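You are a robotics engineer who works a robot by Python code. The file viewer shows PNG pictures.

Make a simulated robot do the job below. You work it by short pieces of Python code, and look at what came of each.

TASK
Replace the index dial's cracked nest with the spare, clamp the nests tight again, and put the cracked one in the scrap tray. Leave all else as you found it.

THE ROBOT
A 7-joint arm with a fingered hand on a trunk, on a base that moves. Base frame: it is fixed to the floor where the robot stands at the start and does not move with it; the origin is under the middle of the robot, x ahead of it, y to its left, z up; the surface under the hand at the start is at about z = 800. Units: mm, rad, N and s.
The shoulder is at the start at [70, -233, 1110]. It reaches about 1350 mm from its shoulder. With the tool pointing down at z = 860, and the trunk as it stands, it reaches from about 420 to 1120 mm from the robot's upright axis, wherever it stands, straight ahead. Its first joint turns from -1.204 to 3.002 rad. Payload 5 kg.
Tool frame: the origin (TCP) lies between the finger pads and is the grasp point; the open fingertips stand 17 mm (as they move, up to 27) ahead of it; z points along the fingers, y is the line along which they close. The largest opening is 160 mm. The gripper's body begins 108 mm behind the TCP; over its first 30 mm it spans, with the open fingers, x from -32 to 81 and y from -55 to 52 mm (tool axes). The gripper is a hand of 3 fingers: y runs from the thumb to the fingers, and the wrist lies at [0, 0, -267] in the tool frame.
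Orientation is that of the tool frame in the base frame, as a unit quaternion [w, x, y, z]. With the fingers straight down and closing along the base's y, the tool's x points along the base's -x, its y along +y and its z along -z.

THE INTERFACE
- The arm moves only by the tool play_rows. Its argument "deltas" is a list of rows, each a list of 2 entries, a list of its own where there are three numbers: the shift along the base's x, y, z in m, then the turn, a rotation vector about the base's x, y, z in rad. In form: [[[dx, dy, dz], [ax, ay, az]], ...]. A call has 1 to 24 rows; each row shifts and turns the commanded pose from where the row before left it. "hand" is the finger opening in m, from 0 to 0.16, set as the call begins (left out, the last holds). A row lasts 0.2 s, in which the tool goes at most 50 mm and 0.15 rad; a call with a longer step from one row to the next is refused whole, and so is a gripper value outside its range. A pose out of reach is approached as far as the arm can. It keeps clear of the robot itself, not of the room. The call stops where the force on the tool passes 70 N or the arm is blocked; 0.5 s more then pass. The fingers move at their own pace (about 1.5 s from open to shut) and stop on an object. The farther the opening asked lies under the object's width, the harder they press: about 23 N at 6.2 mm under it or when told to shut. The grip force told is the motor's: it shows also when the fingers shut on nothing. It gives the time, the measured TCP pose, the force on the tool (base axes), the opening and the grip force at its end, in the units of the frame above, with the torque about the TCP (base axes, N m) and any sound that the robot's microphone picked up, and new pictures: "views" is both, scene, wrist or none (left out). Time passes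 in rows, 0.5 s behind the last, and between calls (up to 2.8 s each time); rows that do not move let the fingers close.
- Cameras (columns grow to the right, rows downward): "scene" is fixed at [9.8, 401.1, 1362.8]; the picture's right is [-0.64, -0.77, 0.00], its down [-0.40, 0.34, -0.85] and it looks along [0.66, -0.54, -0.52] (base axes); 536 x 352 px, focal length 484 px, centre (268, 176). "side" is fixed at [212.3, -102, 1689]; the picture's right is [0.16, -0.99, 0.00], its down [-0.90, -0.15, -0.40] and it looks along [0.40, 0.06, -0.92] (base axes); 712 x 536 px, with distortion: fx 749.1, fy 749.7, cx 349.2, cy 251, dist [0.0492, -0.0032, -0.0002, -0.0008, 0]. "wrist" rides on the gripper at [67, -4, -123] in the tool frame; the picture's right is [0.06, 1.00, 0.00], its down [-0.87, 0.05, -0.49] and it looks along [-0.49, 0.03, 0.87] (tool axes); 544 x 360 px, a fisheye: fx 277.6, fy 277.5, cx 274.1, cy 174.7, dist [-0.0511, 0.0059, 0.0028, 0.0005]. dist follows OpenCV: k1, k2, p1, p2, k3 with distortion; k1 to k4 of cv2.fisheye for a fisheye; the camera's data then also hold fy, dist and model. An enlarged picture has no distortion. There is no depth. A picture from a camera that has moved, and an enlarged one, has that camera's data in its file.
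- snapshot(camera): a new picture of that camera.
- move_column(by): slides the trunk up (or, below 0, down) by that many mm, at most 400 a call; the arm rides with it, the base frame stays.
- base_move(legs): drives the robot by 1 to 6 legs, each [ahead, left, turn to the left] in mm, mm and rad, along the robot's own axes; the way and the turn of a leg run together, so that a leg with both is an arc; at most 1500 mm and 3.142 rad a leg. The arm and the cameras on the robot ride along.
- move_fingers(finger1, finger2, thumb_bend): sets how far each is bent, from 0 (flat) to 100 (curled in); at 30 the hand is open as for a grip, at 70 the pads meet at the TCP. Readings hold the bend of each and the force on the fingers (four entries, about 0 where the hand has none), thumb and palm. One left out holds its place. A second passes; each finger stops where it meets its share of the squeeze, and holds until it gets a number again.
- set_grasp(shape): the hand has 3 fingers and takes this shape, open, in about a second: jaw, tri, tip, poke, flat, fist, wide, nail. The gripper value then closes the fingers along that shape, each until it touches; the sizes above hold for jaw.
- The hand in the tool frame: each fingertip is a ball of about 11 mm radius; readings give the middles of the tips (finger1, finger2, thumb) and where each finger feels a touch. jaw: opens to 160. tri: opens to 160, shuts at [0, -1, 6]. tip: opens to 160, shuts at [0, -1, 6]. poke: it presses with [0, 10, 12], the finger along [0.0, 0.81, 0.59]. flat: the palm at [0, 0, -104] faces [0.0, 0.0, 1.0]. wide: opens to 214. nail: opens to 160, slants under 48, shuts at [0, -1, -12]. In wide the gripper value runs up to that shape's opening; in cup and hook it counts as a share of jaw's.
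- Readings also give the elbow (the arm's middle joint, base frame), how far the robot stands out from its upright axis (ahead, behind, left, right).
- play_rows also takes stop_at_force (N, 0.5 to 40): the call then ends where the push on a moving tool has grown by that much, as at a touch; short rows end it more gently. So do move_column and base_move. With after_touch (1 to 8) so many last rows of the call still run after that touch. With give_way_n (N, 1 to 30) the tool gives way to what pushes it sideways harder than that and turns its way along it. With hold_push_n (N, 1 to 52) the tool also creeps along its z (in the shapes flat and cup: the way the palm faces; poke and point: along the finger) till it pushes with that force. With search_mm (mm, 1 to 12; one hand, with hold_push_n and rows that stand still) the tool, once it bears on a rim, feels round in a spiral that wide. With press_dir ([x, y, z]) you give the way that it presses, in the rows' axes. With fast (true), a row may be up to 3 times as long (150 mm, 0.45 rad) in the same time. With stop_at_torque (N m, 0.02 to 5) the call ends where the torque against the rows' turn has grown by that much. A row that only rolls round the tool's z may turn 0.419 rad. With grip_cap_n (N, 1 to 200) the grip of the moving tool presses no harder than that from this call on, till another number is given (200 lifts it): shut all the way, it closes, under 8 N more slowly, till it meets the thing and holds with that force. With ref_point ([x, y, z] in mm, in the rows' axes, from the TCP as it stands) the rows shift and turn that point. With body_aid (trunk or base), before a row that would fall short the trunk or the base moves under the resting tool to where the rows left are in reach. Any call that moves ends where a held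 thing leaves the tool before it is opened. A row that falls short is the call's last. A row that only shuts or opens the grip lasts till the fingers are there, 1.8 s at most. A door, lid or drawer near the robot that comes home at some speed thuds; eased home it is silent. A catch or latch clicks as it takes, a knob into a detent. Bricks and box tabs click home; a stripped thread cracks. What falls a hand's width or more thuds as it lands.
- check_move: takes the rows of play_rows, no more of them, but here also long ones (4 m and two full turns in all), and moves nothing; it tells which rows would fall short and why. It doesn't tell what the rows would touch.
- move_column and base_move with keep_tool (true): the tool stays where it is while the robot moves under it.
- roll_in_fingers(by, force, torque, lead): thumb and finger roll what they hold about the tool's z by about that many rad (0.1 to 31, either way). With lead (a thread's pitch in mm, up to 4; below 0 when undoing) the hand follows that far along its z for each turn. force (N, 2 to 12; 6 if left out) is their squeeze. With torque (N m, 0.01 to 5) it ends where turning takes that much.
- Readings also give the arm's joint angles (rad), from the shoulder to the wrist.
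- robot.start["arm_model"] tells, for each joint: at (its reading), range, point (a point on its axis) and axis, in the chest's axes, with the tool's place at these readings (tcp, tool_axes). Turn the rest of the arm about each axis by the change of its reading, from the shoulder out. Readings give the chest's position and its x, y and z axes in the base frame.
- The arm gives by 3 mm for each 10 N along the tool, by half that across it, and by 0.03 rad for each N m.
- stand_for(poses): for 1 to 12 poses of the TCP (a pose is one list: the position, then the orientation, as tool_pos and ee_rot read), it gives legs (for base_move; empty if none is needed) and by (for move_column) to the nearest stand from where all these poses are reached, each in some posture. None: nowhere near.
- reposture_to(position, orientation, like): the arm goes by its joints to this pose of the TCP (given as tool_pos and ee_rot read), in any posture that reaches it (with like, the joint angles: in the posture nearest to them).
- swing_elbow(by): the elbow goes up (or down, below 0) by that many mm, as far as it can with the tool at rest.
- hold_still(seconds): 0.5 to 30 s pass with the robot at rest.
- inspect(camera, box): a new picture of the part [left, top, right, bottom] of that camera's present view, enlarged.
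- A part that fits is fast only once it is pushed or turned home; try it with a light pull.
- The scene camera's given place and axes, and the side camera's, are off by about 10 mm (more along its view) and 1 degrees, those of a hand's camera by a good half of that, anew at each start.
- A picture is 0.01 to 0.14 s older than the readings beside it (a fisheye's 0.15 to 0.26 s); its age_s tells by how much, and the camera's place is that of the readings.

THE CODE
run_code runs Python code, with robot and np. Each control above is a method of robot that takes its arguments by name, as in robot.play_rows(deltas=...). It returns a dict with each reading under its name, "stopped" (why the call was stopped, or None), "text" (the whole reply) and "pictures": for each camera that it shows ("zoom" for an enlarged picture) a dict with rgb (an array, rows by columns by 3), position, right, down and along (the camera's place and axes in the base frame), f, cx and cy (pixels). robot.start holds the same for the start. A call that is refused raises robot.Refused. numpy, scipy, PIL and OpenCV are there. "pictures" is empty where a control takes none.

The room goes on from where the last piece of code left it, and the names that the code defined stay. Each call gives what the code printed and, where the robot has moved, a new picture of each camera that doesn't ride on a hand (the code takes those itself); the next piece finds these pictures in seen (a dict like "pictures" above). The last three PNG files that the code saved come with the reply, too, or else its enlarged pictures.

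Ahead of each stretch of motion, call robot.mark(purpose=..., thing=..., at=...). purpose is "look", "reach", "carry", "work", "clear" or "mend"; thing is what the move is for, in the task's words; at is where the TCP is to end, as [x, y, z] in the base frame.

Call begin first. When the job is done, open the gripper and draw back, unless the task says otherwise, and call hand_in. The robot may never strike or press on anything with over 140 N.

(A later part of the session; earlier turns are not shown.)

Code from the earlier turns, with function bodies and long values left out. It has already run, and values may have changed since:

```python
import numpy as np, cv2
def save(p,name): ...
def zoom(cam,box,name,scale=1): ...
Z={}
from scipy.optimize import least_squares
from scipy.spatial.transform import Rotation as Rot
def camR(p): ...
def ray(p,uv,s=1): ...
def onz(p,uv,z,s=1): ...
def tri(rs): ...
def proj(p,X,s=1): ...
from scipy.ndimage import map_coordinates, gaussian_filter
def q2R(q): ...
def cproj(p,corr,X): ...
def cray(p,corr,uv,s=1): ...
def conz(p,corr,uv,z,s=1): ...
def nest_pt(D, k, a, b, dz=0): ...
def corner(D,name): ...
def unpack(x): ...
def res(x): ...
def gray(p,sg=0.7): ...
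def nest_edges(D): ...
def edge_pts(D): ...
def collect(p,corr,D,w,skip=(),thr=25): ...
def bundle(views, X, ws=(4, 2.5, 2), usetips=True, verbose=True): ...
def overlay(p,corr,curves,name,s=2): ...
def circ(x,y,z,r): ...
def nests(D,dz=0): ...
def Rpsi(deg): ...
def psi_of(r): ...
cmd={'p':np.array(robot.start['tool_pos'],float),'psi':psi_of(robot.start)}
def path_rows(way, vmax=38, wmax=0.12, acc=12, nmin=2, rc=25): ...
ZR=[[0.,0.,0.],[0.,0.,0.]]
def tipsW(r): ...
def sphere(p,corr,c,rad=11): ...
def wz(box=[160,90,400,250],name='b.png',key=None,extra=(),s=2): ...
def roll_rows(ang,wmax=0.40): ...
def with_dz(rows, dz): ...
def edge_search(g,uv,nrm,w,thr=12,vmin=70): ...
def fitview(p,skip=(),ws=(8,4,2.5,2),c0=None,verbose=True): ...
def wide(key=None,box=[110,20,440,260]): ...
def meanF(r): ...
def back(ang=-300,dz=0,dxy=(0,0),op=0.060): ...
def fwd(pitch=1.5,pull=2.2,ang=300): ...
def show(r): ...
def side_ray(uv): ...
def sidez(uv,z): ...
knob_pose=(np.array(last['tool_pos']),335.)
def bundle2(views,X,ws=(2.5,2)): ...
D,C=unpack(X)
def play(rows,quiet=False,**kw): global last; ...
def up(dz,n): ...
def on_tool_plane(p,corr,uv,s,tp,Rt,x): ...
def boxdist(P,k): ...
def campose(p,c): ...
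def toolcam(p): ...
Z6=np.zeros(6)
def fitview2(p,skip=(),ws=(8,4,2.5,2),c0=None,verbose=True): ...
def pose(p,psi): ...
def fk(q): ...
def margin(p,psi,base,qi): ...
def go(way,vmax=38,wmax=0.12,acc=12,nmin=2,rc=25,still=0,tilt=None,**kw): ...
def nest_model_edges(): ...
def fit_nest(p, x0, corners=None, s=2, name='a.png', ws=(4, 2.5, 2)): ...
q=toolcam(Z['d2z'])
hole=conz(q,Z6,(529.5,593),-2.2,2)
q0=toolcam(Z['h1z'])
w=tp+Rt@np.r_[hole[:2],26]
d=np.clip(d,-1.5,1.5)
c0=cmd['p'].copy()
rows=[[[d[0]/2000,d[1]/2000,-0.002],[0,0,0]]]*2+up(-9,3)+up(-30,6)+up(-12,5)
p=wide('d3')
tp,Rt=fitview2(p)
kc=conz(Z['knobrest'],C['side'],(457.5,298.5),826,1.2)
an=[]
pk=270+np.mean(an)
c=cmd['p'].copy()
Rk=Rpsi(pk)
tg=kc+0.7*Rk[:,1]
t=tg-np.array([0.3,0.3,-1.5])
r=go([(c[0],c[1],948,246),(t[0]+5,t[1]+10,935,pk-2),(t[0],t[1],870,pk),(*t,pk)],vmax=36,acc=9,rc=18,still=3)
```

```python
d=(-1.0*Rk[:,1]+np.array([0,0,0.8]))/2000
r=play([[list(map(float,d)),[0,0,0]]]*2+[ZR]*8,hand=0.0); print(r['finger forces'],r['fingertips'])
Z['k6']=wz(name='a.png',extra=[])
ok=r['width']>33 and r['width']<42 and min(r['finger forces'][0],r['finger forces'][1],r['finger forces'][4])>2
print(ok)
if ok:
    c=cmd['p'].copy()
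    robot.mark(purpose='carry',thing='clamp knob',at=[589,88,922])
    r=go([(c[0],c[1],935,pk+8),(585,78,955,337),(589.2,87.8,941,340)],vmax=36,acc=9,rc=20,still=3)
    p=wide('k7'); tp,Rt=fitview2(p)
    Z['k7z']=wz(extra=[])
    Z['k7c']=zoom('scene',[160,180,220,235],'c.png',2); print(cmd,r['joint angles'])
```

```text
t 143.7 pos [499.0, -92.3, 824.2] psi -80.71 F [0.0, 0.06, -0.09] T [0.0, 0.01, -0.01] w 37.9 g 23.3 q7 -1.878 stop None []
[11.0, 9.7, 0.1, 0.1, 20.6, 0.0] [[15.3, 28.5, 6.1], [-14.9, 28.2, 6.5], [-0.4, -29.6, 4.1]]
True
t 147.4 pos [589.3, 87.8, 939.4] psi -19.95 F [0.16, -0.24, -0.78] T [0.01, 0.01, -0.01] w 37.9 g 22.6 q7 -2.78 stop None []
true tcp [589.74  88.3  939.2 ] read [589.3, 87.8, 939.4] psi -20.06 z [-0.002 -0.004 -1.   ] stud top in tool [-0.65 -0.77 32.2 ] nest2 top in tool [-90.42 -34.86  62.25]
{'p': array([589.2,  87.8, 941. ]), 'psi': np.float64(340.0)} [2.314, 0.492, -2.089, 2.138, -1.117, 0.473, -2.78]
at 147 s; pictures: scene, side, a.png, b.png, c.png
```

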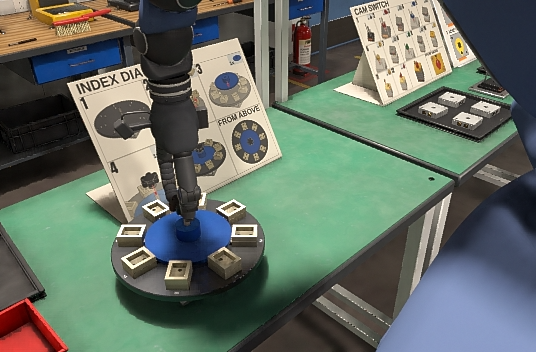

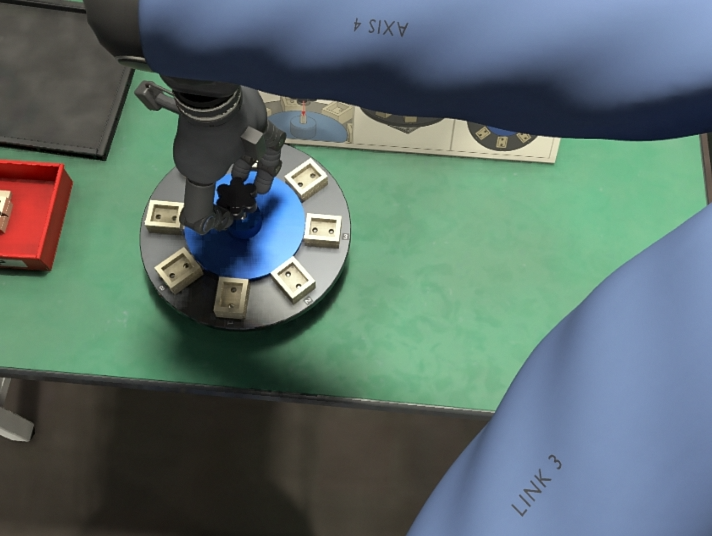

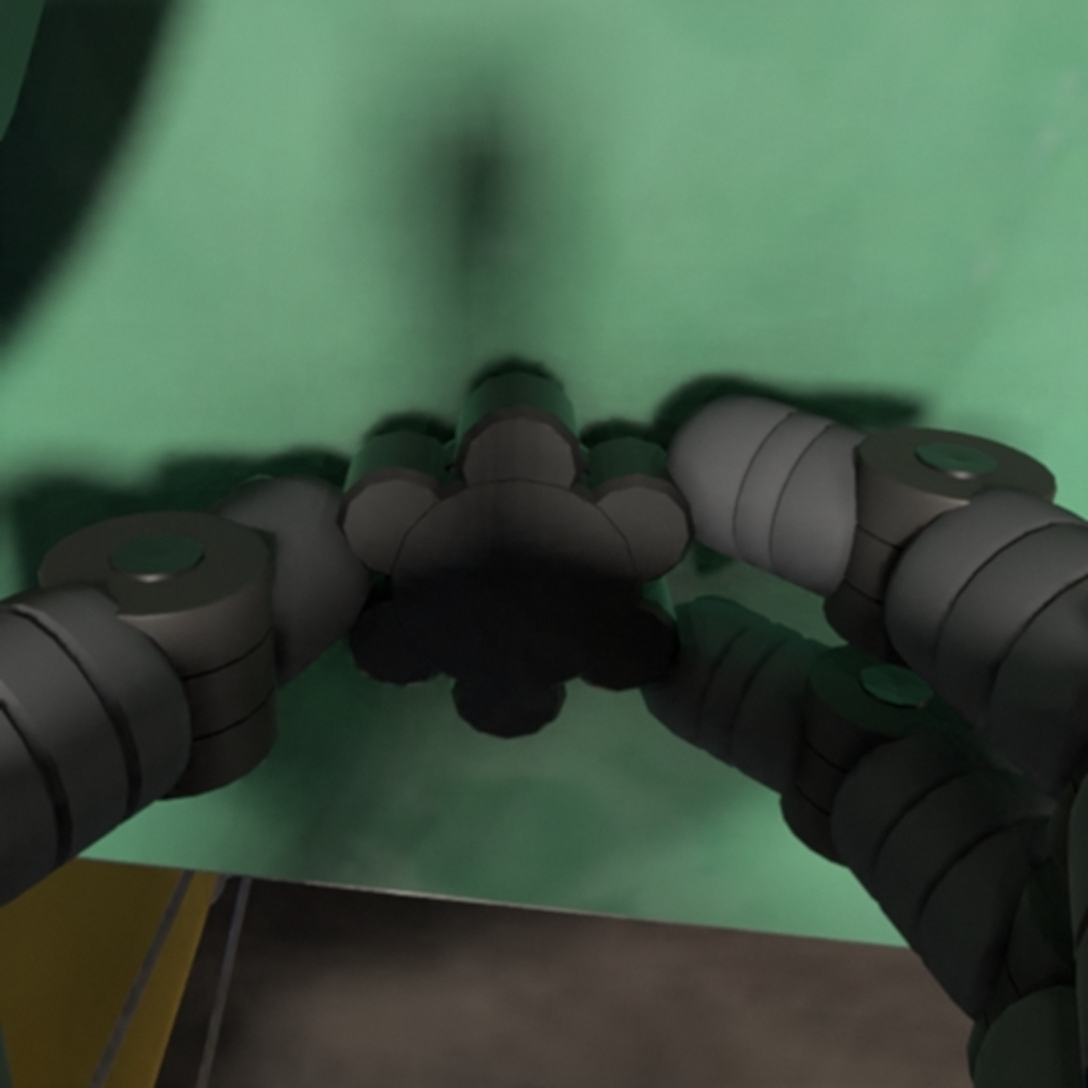

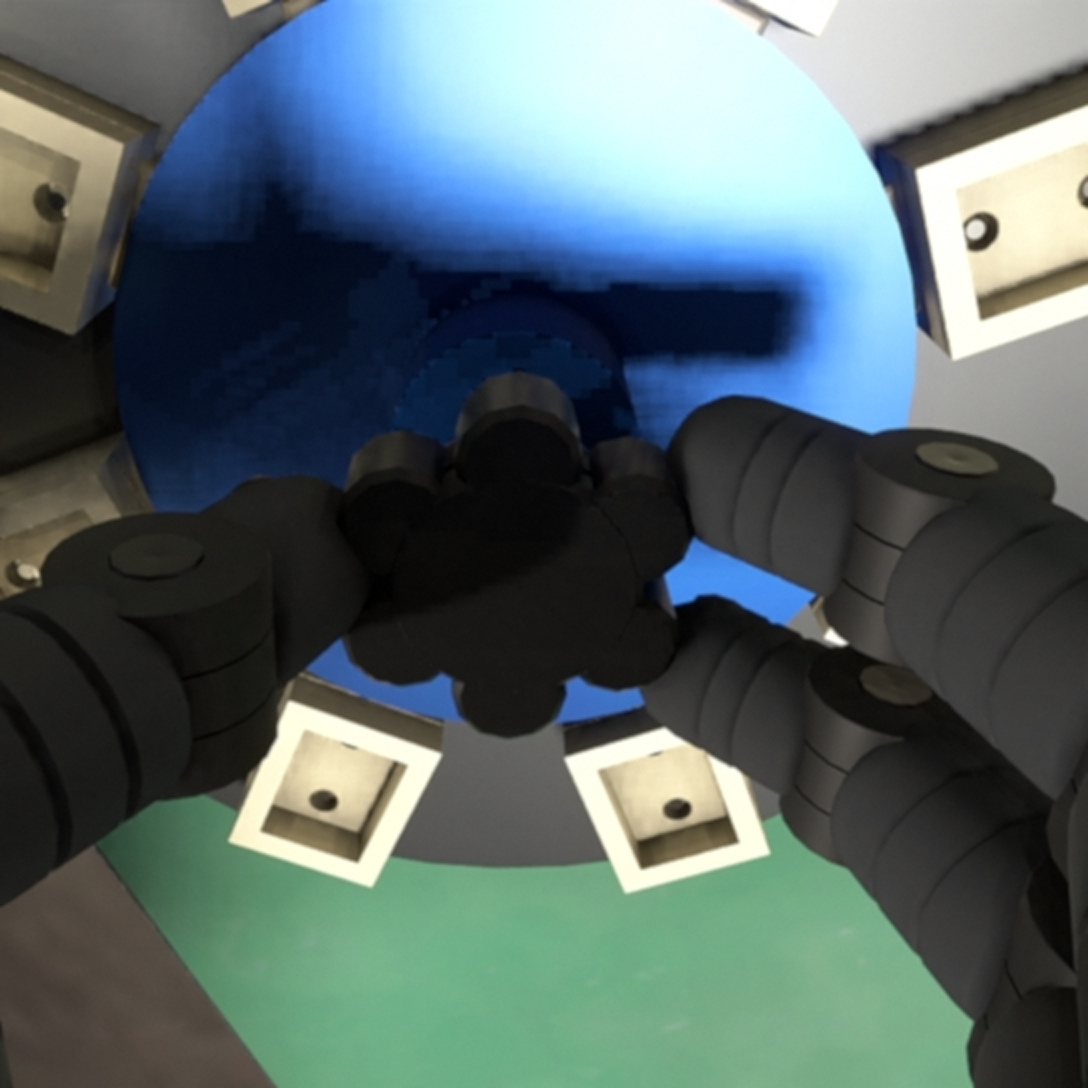

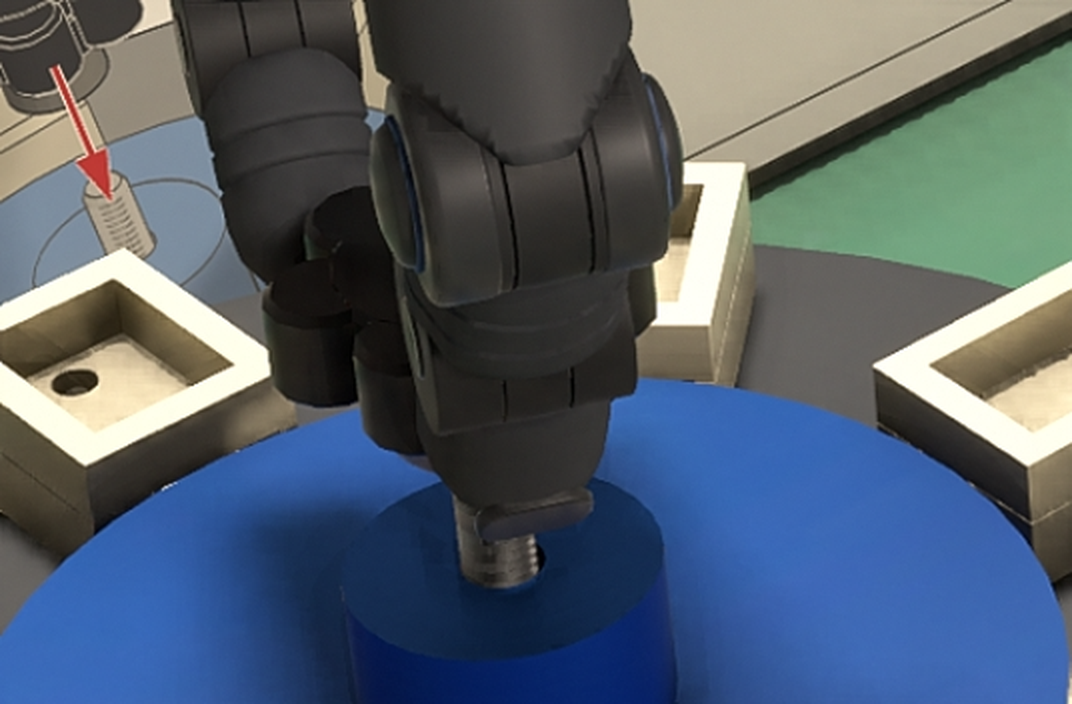

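```python
def knob_arcs(RL=17.6,rl=7.0,h=13.):
    A=[]
    for k,(a0,a1,z) in {0:(-70,70,h-0.7),1:(-100,-10,h-0.7),5:(10,100,h-0.7),2:(10,80,1.),4:(-80,-10,1.),3:(-80,80,1.)}.items():
        th=np.radians(60*k); a=th+np.radians(np.linspace(a0,a1,12))
        A.append(np.c_[RL*np.cos(th)+rl*np.cos(a),RL*np.sin(th)+rl*np.sin(a),np.full(12,z)])
    a=np.radians(np.linspace(-70,70,12)); A.append(np.c_[RL+rl*np.cos(a),rl*np.sin(a),np.full(12,1.)])
    return A
def fit_knob(p,x0,name=None,ws=(6,3,2)):
    q=toolcam(p); T=lambda x,P: Rot.from_rotvec(x[3:6]).apply(P)+x[:3]; x=np.array(x0,float)
    g=np.log(gaussian_filter(p['rgb'].astype(float),(0.8,0.8,0))+12); A=knob_arcs()
    for w in ws:
        PP=[];UV=[];NN=[]
        for P in A[:6]:
            uv=cproj(q,Z6,T(x,P)); t=np.gradient(uv,axis=0); t/=np.linalg.norm(t,axis=1)[:,None]
            for Pj,u,tt in zip(P,uv,t):
                n=np.array([-tt[1],tt[0]]); ts=np.arange(-w-1,w+1.01,.25); pts=u+ts[:,None]*n
                v=np.array([map_coordinates(g[...,c],[pts[:,1]-.5,pts[:,0]-.5],order=1) for c in range(3)])
                d=np.linalg.norm(v[:,8:]-v[:,:-8],axis=0); i=d.argmax()
                if d[i]<0.15 or i in(0,len(d)-1): continue
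                PP.append(Pj);UV.append(u+n*ts[4:-4][i]);NN.append(n)
        PP,UV,NN=map(np.array,(PP,UV,NN))
        sol=least_squares(lambda x:np.r_[((cproj(q,Z6,T(x,PP))-UV)*NN).sum(1)/0.7,x[3:5]/0.02],x,loss='cauchy',x_scale='jac'); x=sol.x
    print('knob top',x[:3].round(2),'rot',np.degrees(x[3:]).round(2),'n',len(PP),'med',np.median(np.abs(sol.fun)).round(2),'bottom',T(x,[0,0,26]).round(2))
    if name: overlay(q,Z6,[T(x,P) for P in A],name)
    return x
for k,zt in [('k0',917.4),('k1',917.5),('k2',918.65)]:
    fitview2(Z[k],verbose=False,c0=Z[k]['c'],ws=(2.5,2)); e=(np.r_[D[:2],zt]-Z[k]['tp'])@Z[k]['Rt']; print(k,'expected',e.round(2)); fit_knob(Z[k],np.r_[e,0,0,0],'a.png' if k=='k2' else None)
xk=fit_knob(Z['k6'],[1,-1,-1.7,0,0,0],'b.png'); xk=fit_knob(Z['k7z'],xk,'c.png')
```

```text
k0 expected [ 2.26  0.63 -1.53]
knob top [ 3.31  0.58 -2.87] rot [ 0.3  -0.26  1.37] n 65 med 0.93 bottom [ 3.2   0.44 23.13]
k1 expected [ 1.96  0.77 -2.22]
knob top [ 3.21  0.79 -3.93] rot [ 0.85  0.06 -0.25] n 63 med 0.95 bottom [ 3.24  0.4  22.06]
k2 expected [ 1.28 -0.95 -2.18]
knob top [ 2.25 -0.54 -3.03] rot [ 0.64 -0.94 -2.81] n 64 med 0.7 bottom [ 1.82 -0.82 22.97]
knob top [ 3.25 -1.5  -4.82] rot [-0.71  0.93 -1.66] n 62 med 0.76 bottom [ 3.68 -1.18 21.18]
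knob top [ 1.6  -1.04 -2.1 ] rot [ 0.12 -0.02 -1.14] n 67 med 0.63 bottom [ 1.59 -1.09 23.9 ]
at 147 s; pictures: a.png, b.png, c.png
```

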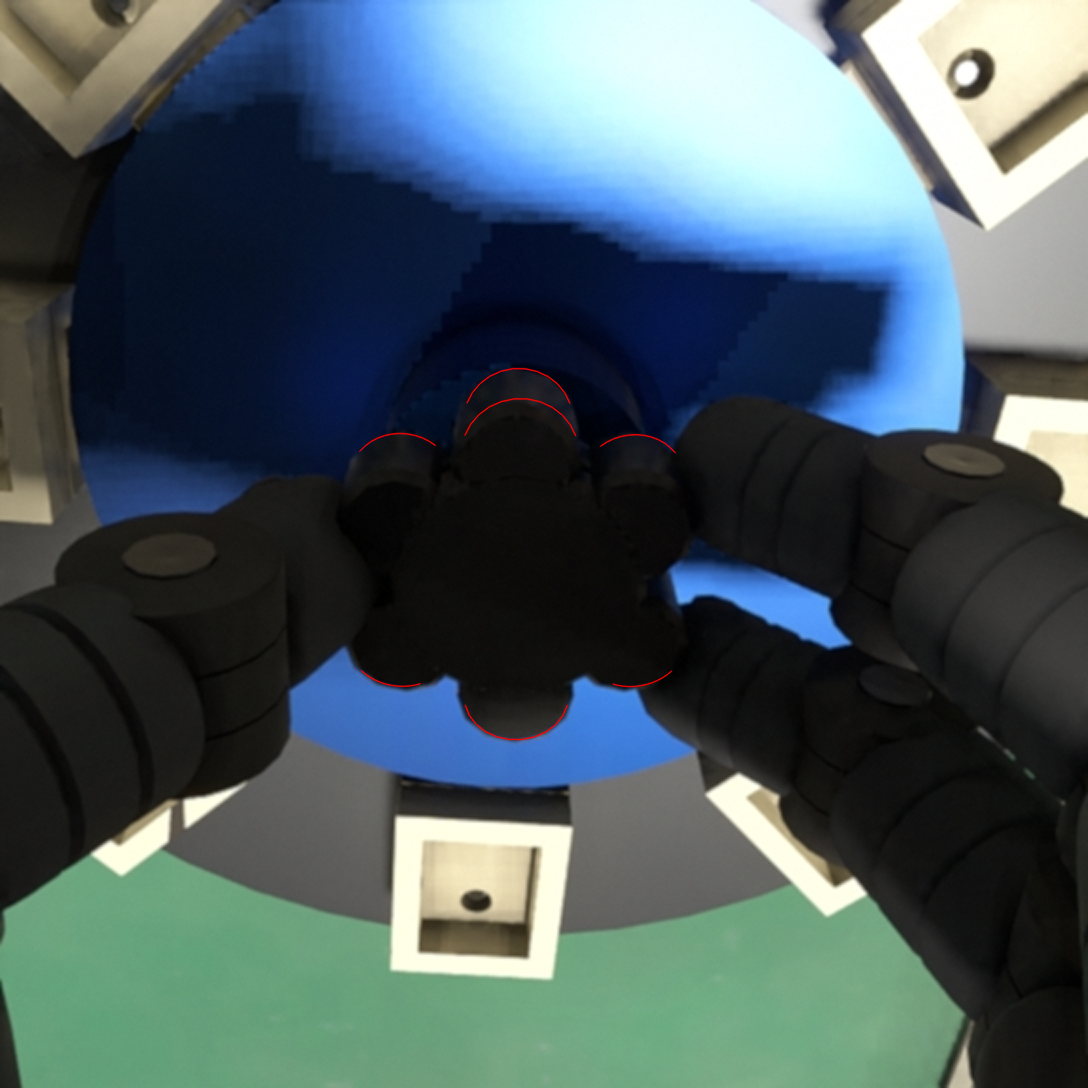

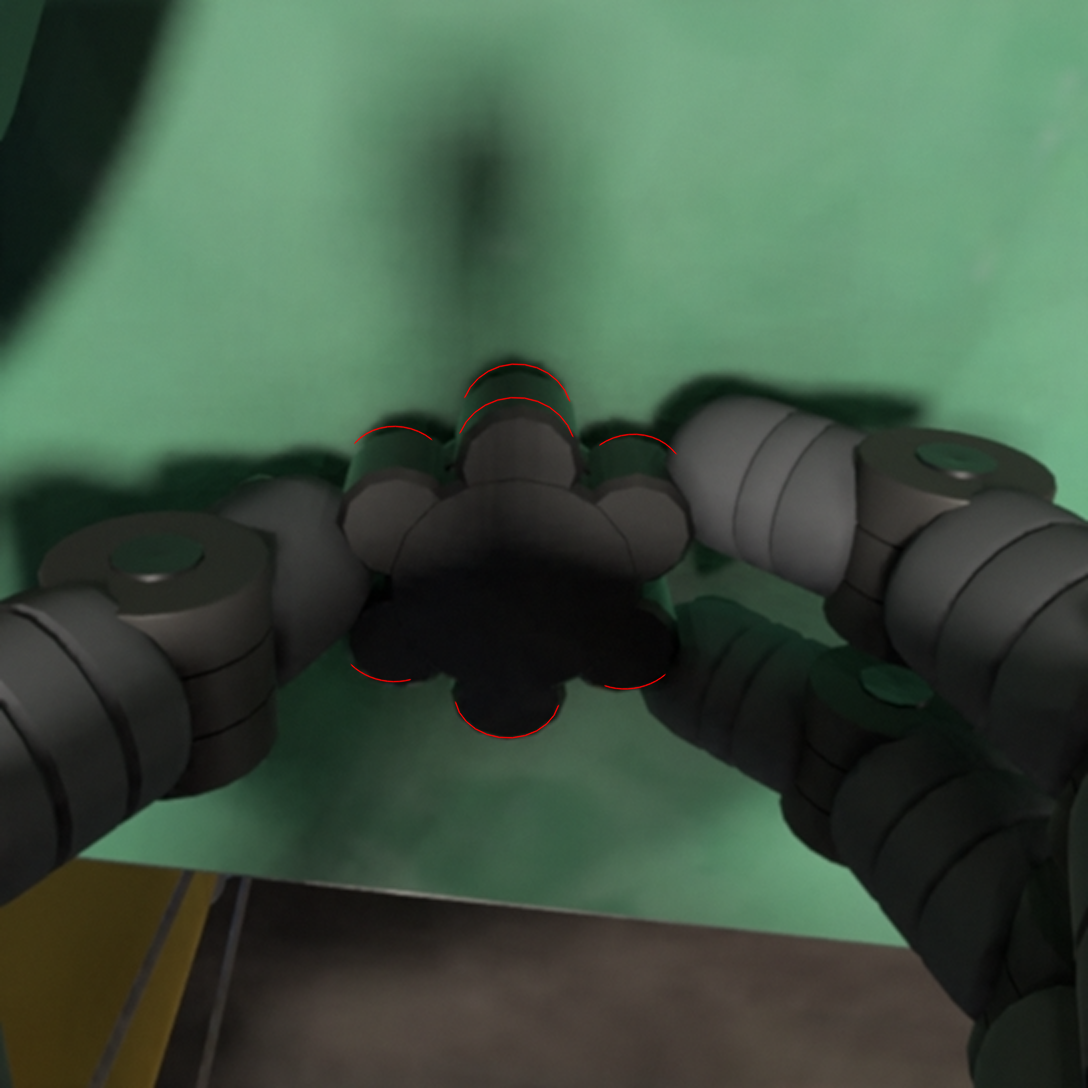

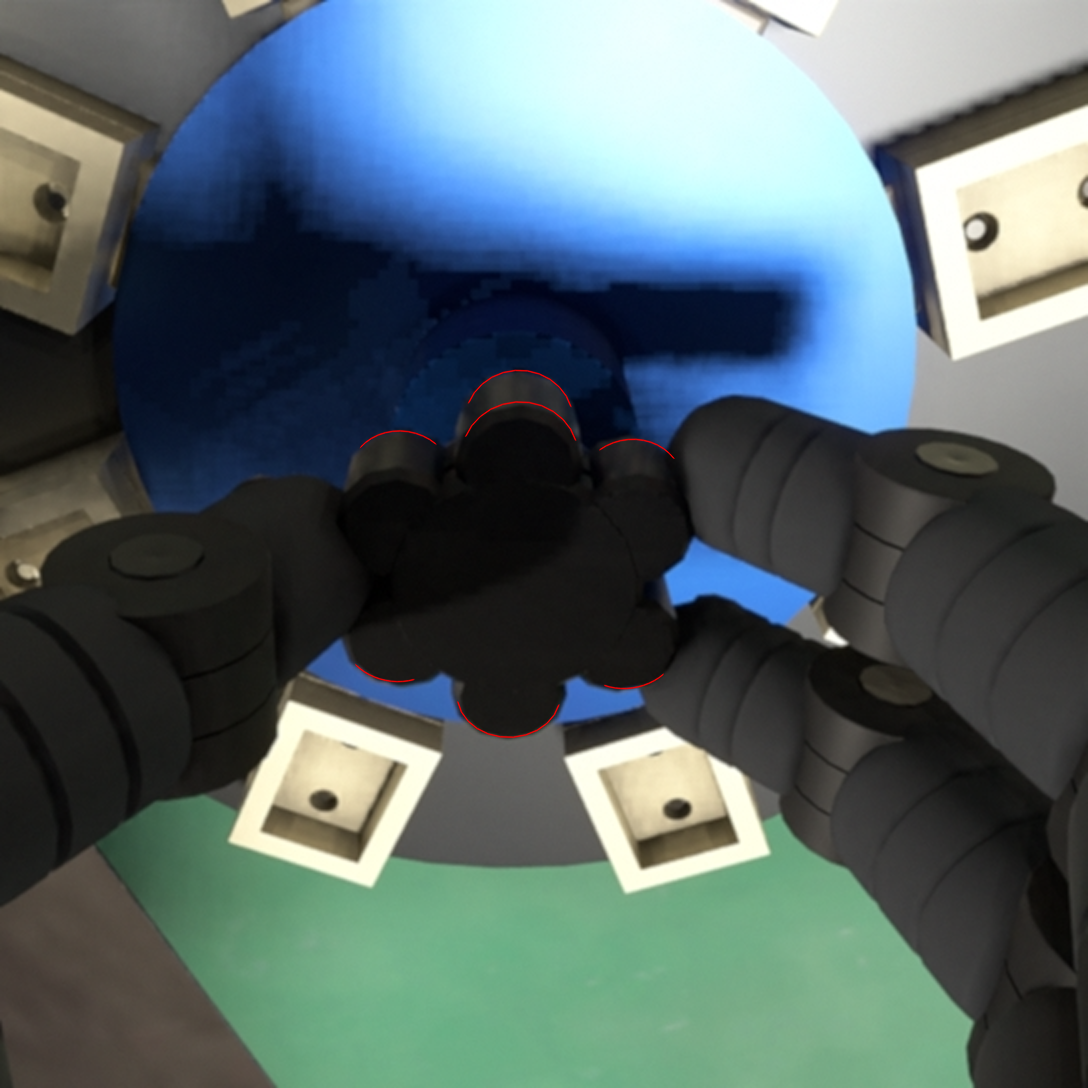

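```python
c0=cmd['p'].copy(); d=np.array([0,-1.3])
rows=[[[d[0]/2000,d[1]/2000,-0.002],[0.0015,-0.0005,0]]]*2+up(-16,8)
r=play(rows,stop_at_force=4); cmd['p'][:2]=c0[:2]+d; cmd['psi']=340.; print(cmd)
p=wide('k8'); tp,Rt=fitview2(p)
Z['k8z']=wz(extra=[]); xk=fit_knob(Z['k8z'],xk)
Z['k8c']=zoom('scene',[160,190,220,245],'c.png',2)
```

```text
t 149.8 pos [590.3, 87.5, 923.3] psi -20.11 F [-1.1, 2.0, -1.1] T [-0.03, -0.01, -0.04] w 37.8 g 23.6 q7 -2.773 stop stopped in row 10: the force on the tool changed by as much as was asked; the commanded pose now lies on the row's line, as far along as the tool got []
{'p': array([589.2  ,  86.5  , 924.948]), 'psi': 340.0}
true tcp [589.75  86.79 922.77] read [590.3, 87.5, 923.3] psi -20.13 z [ 0.003  0.004 -1.   ] stud top in tool [ 0.55 -1.37 15.77] nest2 top in tool [-89.54 -35.43  44.9 ]
knob top [ 1.72 -1.36 -2.09] rot [-0.2  -0.01 -1.17] n 66 med 0.75 bottom [ 1.72 -1.28 23.91]
at 150 s; pictures: scene, side, b.png, c.png
```

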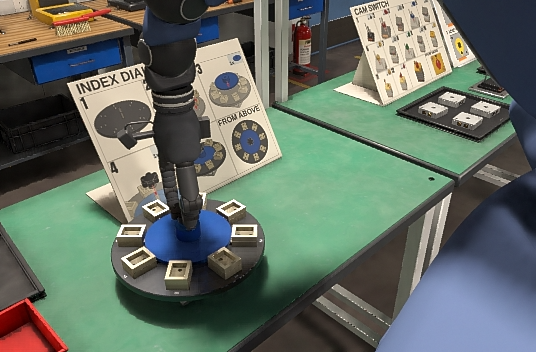

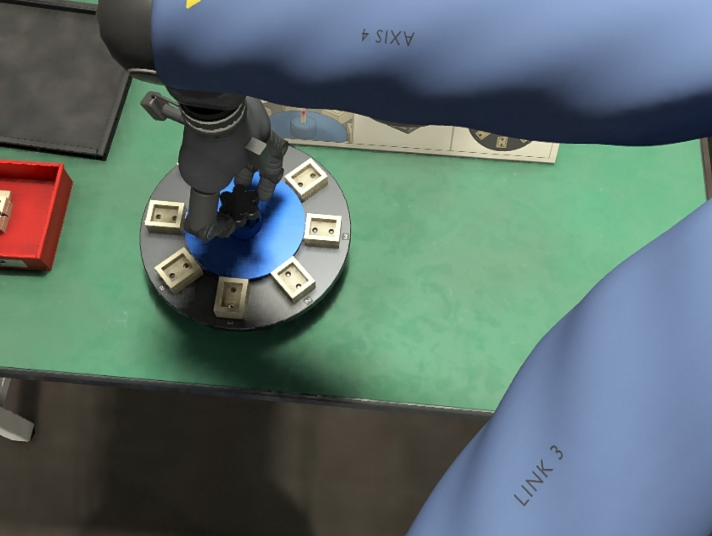

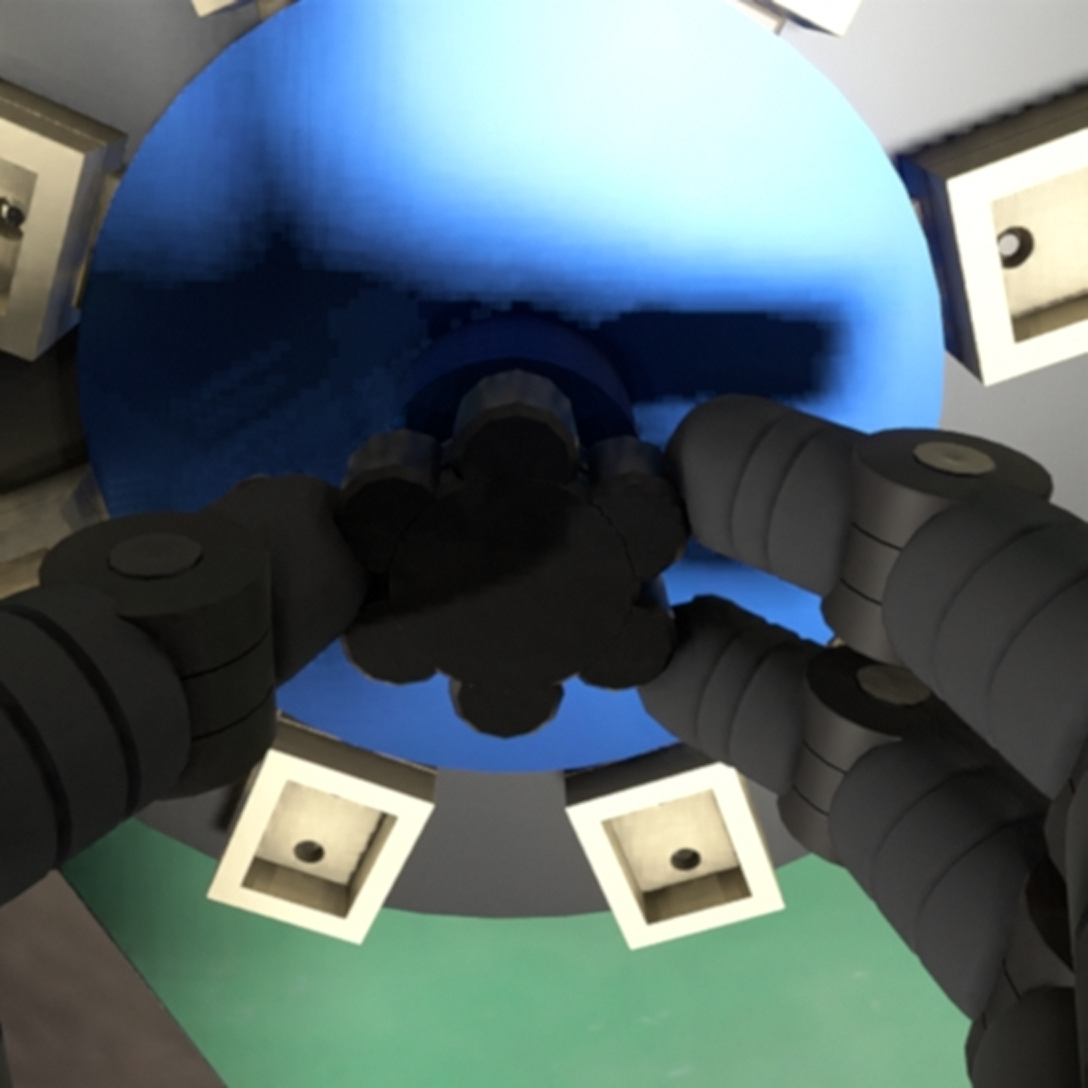

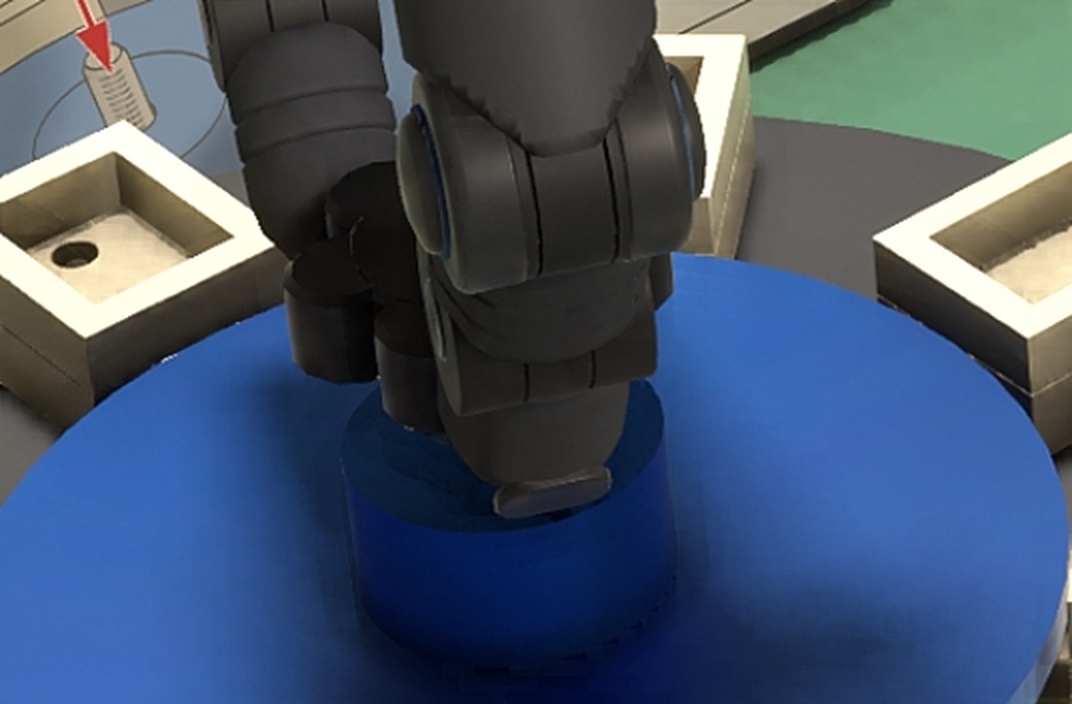

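```python
robot.mark(purpose='work',thing='clamp knob (screw on)',at=[589,88,916])
rows=roll_rows(np.radians(-300),0.33); rows[0][0]=[-0.0007,0.0009,-0.0018]; rows[-1][0]=[0,0,-0.0006]
r=play(rows+[ZR,ZR],stop_at_torque=0.4); print(r['finger forces'],r['joint angles'])
screwed=340-cmd['psi']; print(screwed,cmd)
p=wide('k9'); tp,Rt=fitview2(p)
Z['k9z']=wz(extra=[]); xk=fit_knob(Z['k9z'],xk)
Z['k9c']=zoom('scene',[160,195,220,250],'c.png',2)
if not r['stopped']:
    r=play(up(3.0,1)+[ZR]*3)
```

```text
t 153.9 pos [590.3, 88.1, 921.1] psi 39.69 F [3.64, 0.61, -0.27] T [0.08, -0.11, 0.04] w 37.4 g 23.0 q7 2.452 stop None []
[12.1, 11.9, 0.0, 0.0, 22.7, 0.0] [2.21, 0.529, -1.988, 2.143, -1.21, 0.414, 2.452]
300.0 {'p': array([588.5  ,  87.4  , 922.548]), 'psi': np.float64(40.0)}
true tcp [589.71  87.76 921.57] read [590.3, 88.1, 921.1] psi 39.82 z [-0.     0.006 -1.   ] stud top in tool [ 0.63 -0.77 14.57] nest2 top in tool [-15.13 -95.77  43.76]
knob top [ 1.97 -0.58 -2.62] rot [-0.2  -0.32 -2.02] n 61 med 0.72 bottom [ 1.83 -0.48 23.38]
t 154.8 pos [590.3, 88.0, 921.4] psi 39.79 F [4.37, 1.32, -4.95] T [0.04, -0.07, 0.0] w 37.2 g 22.6 q7 2.45 stop None []
at 155 s; pictures: scene, side, b.png, c.png
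```

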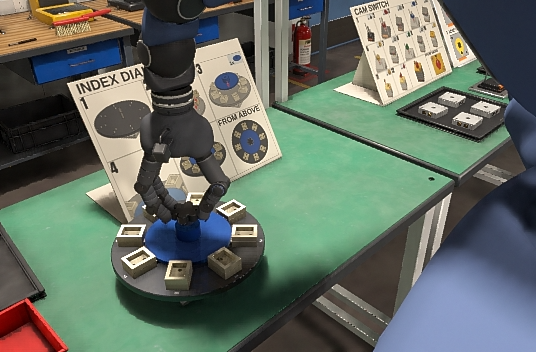

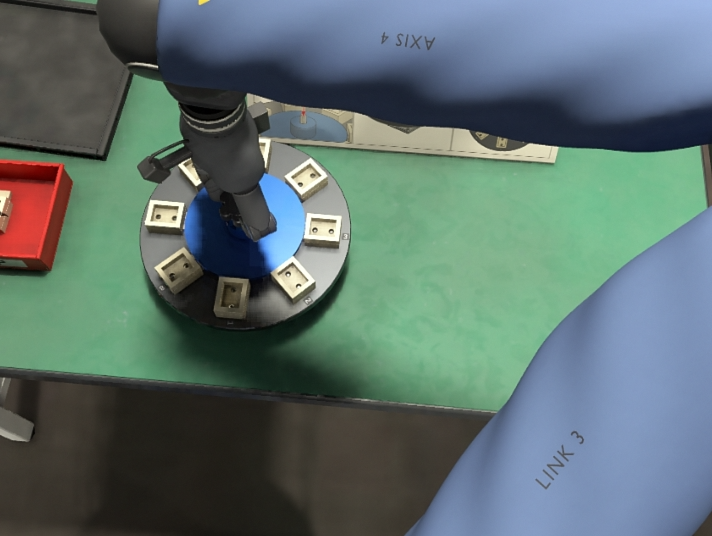

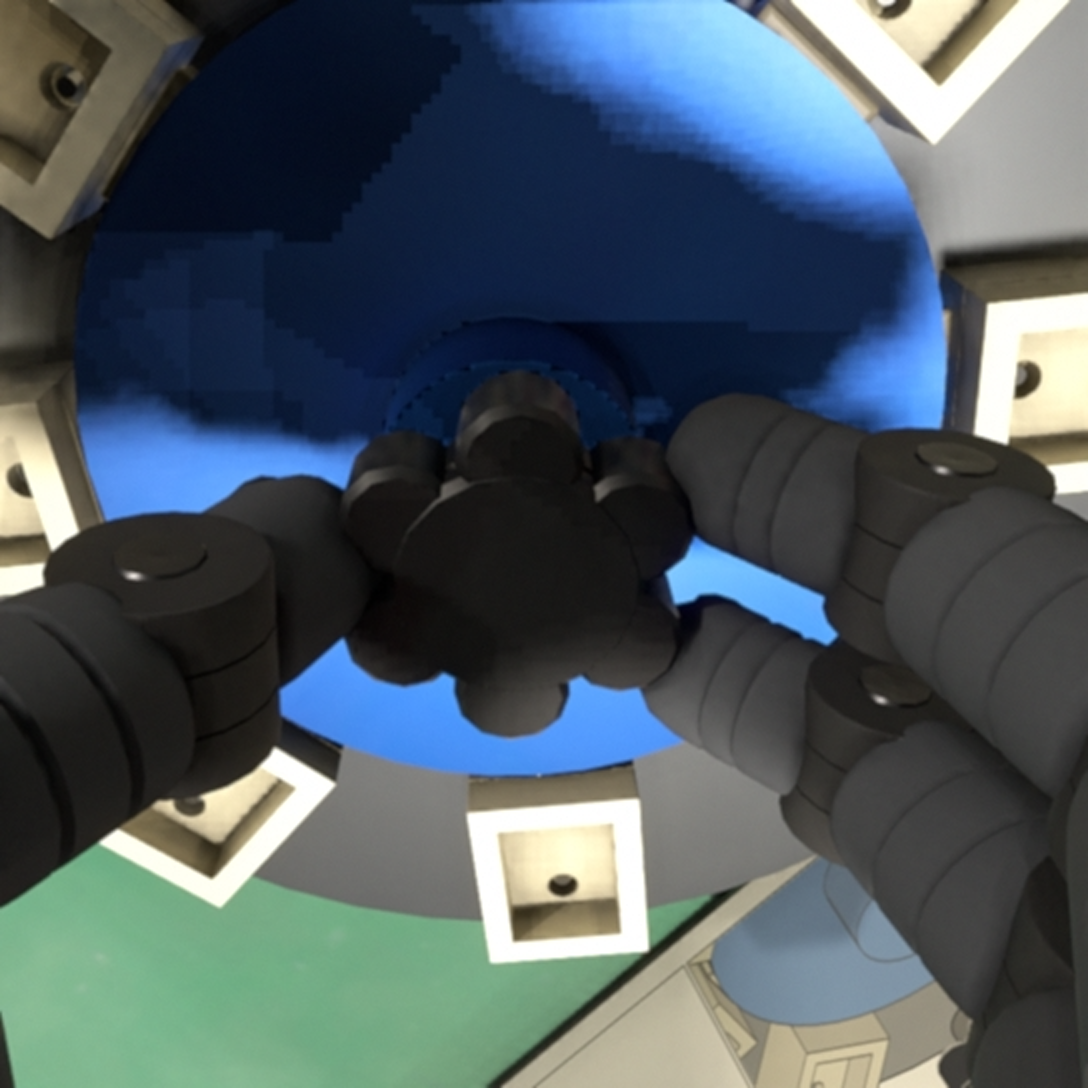

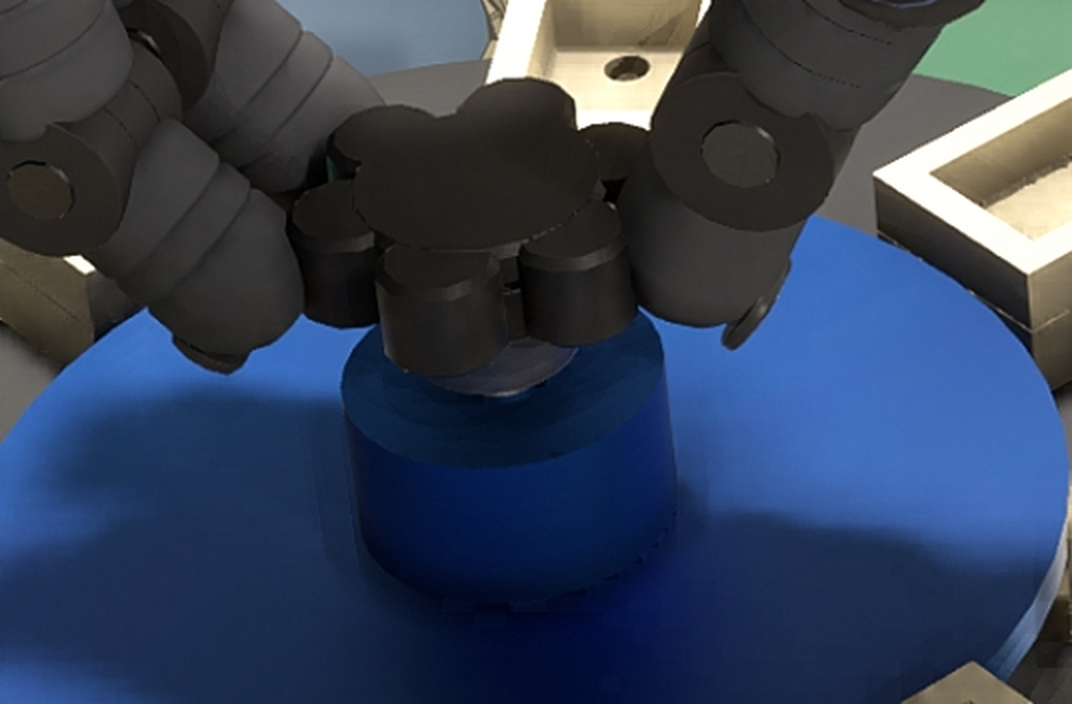

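```python
def knob_h():
    p=robot.inspect(camera='scene',box=[160,195,220,250])['pictures']['zoom']; return p
def cw(ang=300,tq=0.4):
    rows=with_dz(roll_rows(np.radians(-ang),0.38),-1.5*ang/360)
    return play([ZR,ZR]+rows,hand=0.0,stop_at_torque=tq)
for i in range(3):
    r=back(300,dz=-2.8 if i==0 else 0,dxy=(0.3,0.2) if i==0 else (0,0))
    if r['stopped']: break
    p0=cmd['psi']; r=cw(320 if i==2 else 300); screwed+=p0-cmd['psi']; print('screwed',screwed,r['finger forces'])
    if r['stopped']: break
p=wide('k10'); tp,Rt=fitview2(p)
Z['k10z']=wz(extra=[])
Z['k10c']=zoom('scene',[160,195,220,250],'c.png',2); print(cmd)
```

```text
t 159.9 pos [589.1, 88.2, 920.8] psi -19.54 F [-0.5, 0.2, 0.5] T [0.03, 0.01, -0.01] w 59.8 g 0.1 q7 -2.751 stop None []
t 164.9 pos [588.8, 87.9, 918.9] psi 40.10 F [0.3, 0.2, -0.1] T [-0.01, -0.03, 0.06] w 37.1 g 23.0 q7 2.442 stop None []
screwed 600.0 [11.0, 10.6, 0.0, 0.0, 22.6, 0.0]
t 169.7 pos [588.3, 88.0, 919.2] psi -19.63 F [0.6, 0.4, -0.1] T [-0.02, -0.01, 0.01] w 59.6 g 0.0 q7 -2.747 stop None []
t 174.4 pos [588.4, 87.4, 917.0] psi 40.10 F [1.8, 0.5, -0.3] T [0.0, -0.04, 0.01] w 36.4 g 23.0 q7 2.438 stop None []
screwed 900.0 [11.2, 11.5, 0.0, 0.0, 21.9, 0.1]
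t 179.1 pos [588.5, 88.1, 918.5] psi -19.63 F [-0.3, -0.3, 0.0] T [-0.01, -0.03, -0.03] w 59.3 g 0.1 q7 -2.745 stop None []
t 184.1 pos [589.8, 87.5, 916.2] psi 20.11 F [0.8, -1.4, -0.9] T [0.03, -0.08, 0.04] w 38.0 g 22.7 q7 2.794 stop None []
screwed 1220.0 [11.1, 10.9, 0.0, 0.0, 21.4, 0.0]
true tcp [589.4   87.53 916.45] read [589.8, 87.5, 916.2] psi 19.89 z [-0.003  0.004 -1.   ] stud top in tool [ 0.48 -0.53  9.45] nest2 top in tool [-46.69 -84.36  38.97]
{'p': array([588.8  ,  87.6  , 918.915]), 'psi': np.float64(19.999999999999886)}
at 184 s; pictures: scene, side, b.png, c.png
```

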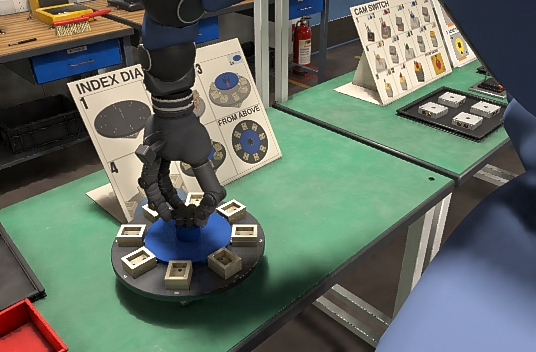

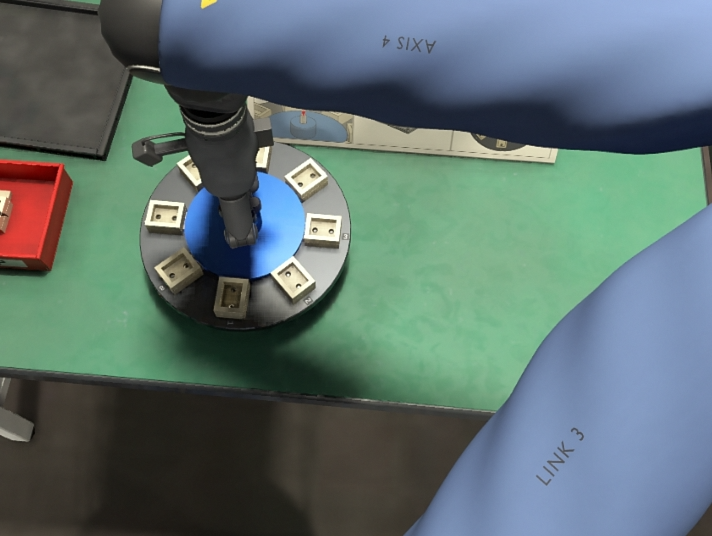

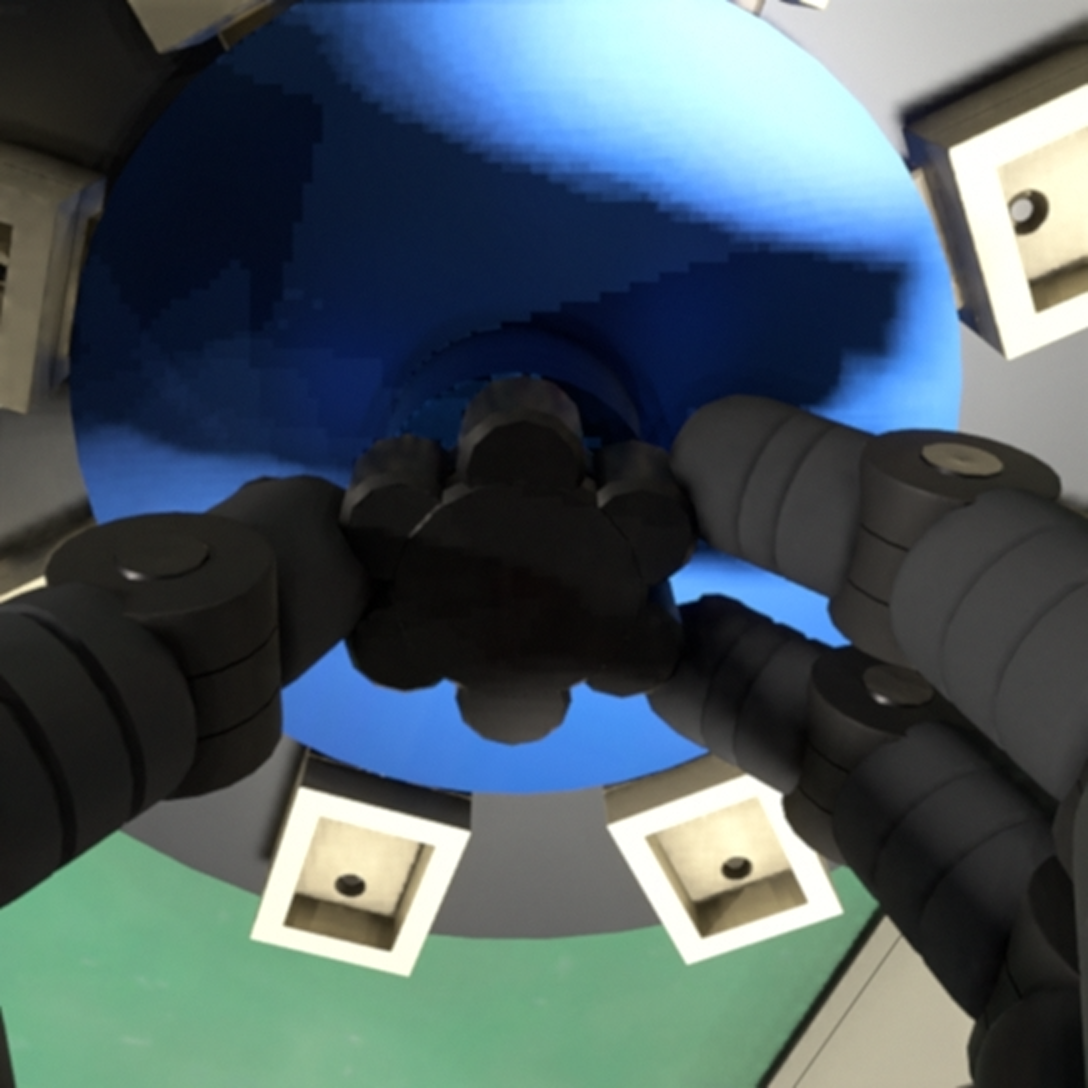

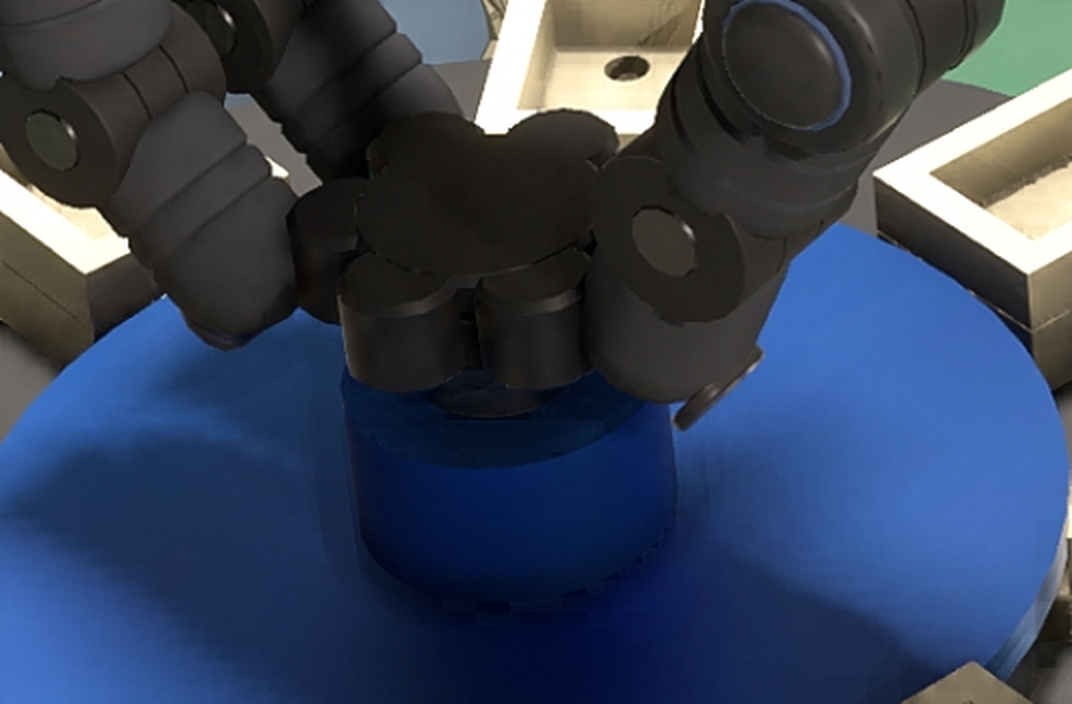

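```python
r=back(300,dz=0.3)
p0=cmd['psi']; r=cw(180); screwed+=p0-cmd['psi']
robot.mark(purpose='work',thing='clamp knob (tighten)',at=[589,88,916])
if not r['stopped']:
    p0=cmd['psi']; r=play([[[0,0,0],[0,0,-0.06]]]*24,stop_at_torque=0.45); screwed+=p0-cmd['psi']
print(screwed,r['text'])
Z['k11z']=wz(extra=[]); xk=fit_knob(Z['k11z'],xk)
Z['k11c']=zoom('scene',[160,195,220,250],'c.png',2); print(cmd)
```

```text
t 188.9 pos [589.7, 87.4, 916.7] psi -39.79 F [-0.5, 0.4, 0.1] T [0.04, 0.0, -0.03] w 59.6 g 0.0 q7 -2.407 stop None []
t 192.8 pos [590.5, 88.8, 914.4] psi 140.05 F [-1.4, 1.0, 0.5] T [0.08, 0.07, 0.06] w 36.7 g 23.5 q7 0.703 stop None []
t 197.9 pos [590.5, 88.3, 914.1] psi 58.06 F [3.4, -0.4, 0.4] T [-0.01, -0.03, 0.26] w 37.1 g 22.8 q7 2.133 stop None []
1482.5059224988386 t: 197.9
tool_pos: [590.5, 88.3, 914.1]
ee_rot: [-0.004, 0.275, 0.961, 0.002]
ft_force: [3.4, -0.4, 0.4]
ft_torque: [-0.01, -0.03, 0.26]
width: 37.1
grip_force: 22.8
shape: jaw
bend: [61.0, 61.0, 61.0]
finger forces: [12.6, 11.3, 0.0, 0.0, 24.5, 0.1]
fingertips: [[14.9, 28.5, 6.6], [-14.6, 29.3, 5.9], [-0.3, -29.4, 5.2]]
touch: [[13.8, 21.0, 5.9], [-11.0, 21.7, 6.4], [2.3, -22.2, 5.1]]
joint angles: [2.199, 0.529, -1.988, 2.143, -1.21, 0.408, 2.133]
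elbow: [457.2, -307.1, 1393.4]
joints allow a turn about the tool's z of: [0.873, -5.236]
trunk travel left (down, up): [-501.0, 439.0]
robot x, y, heading: [-30.8, 178.6, -0.002]
stands out: [683.0, 280.0, 280.0, 583.0]
chest position: [-24.1, 175.6, 1111.2]
chest axes: [[1.0, -0.0004, -0.0046], [0.0004, 1.0, 0.0033], [0.0046, -0.0033, 1.0]]
knob top [ 1.33 -0.49 -3.46] rot [-0.38 -0.05 -2.56] n 62 med 0.9 bottom [ 1.31 -0.31 22.54]
{'p': array([588.8  ,  87.6  , 918.465]), 'psi': np.float64(57.49407750116126)}
at 198 s; pictures: scene, side, b.png, c.png
```

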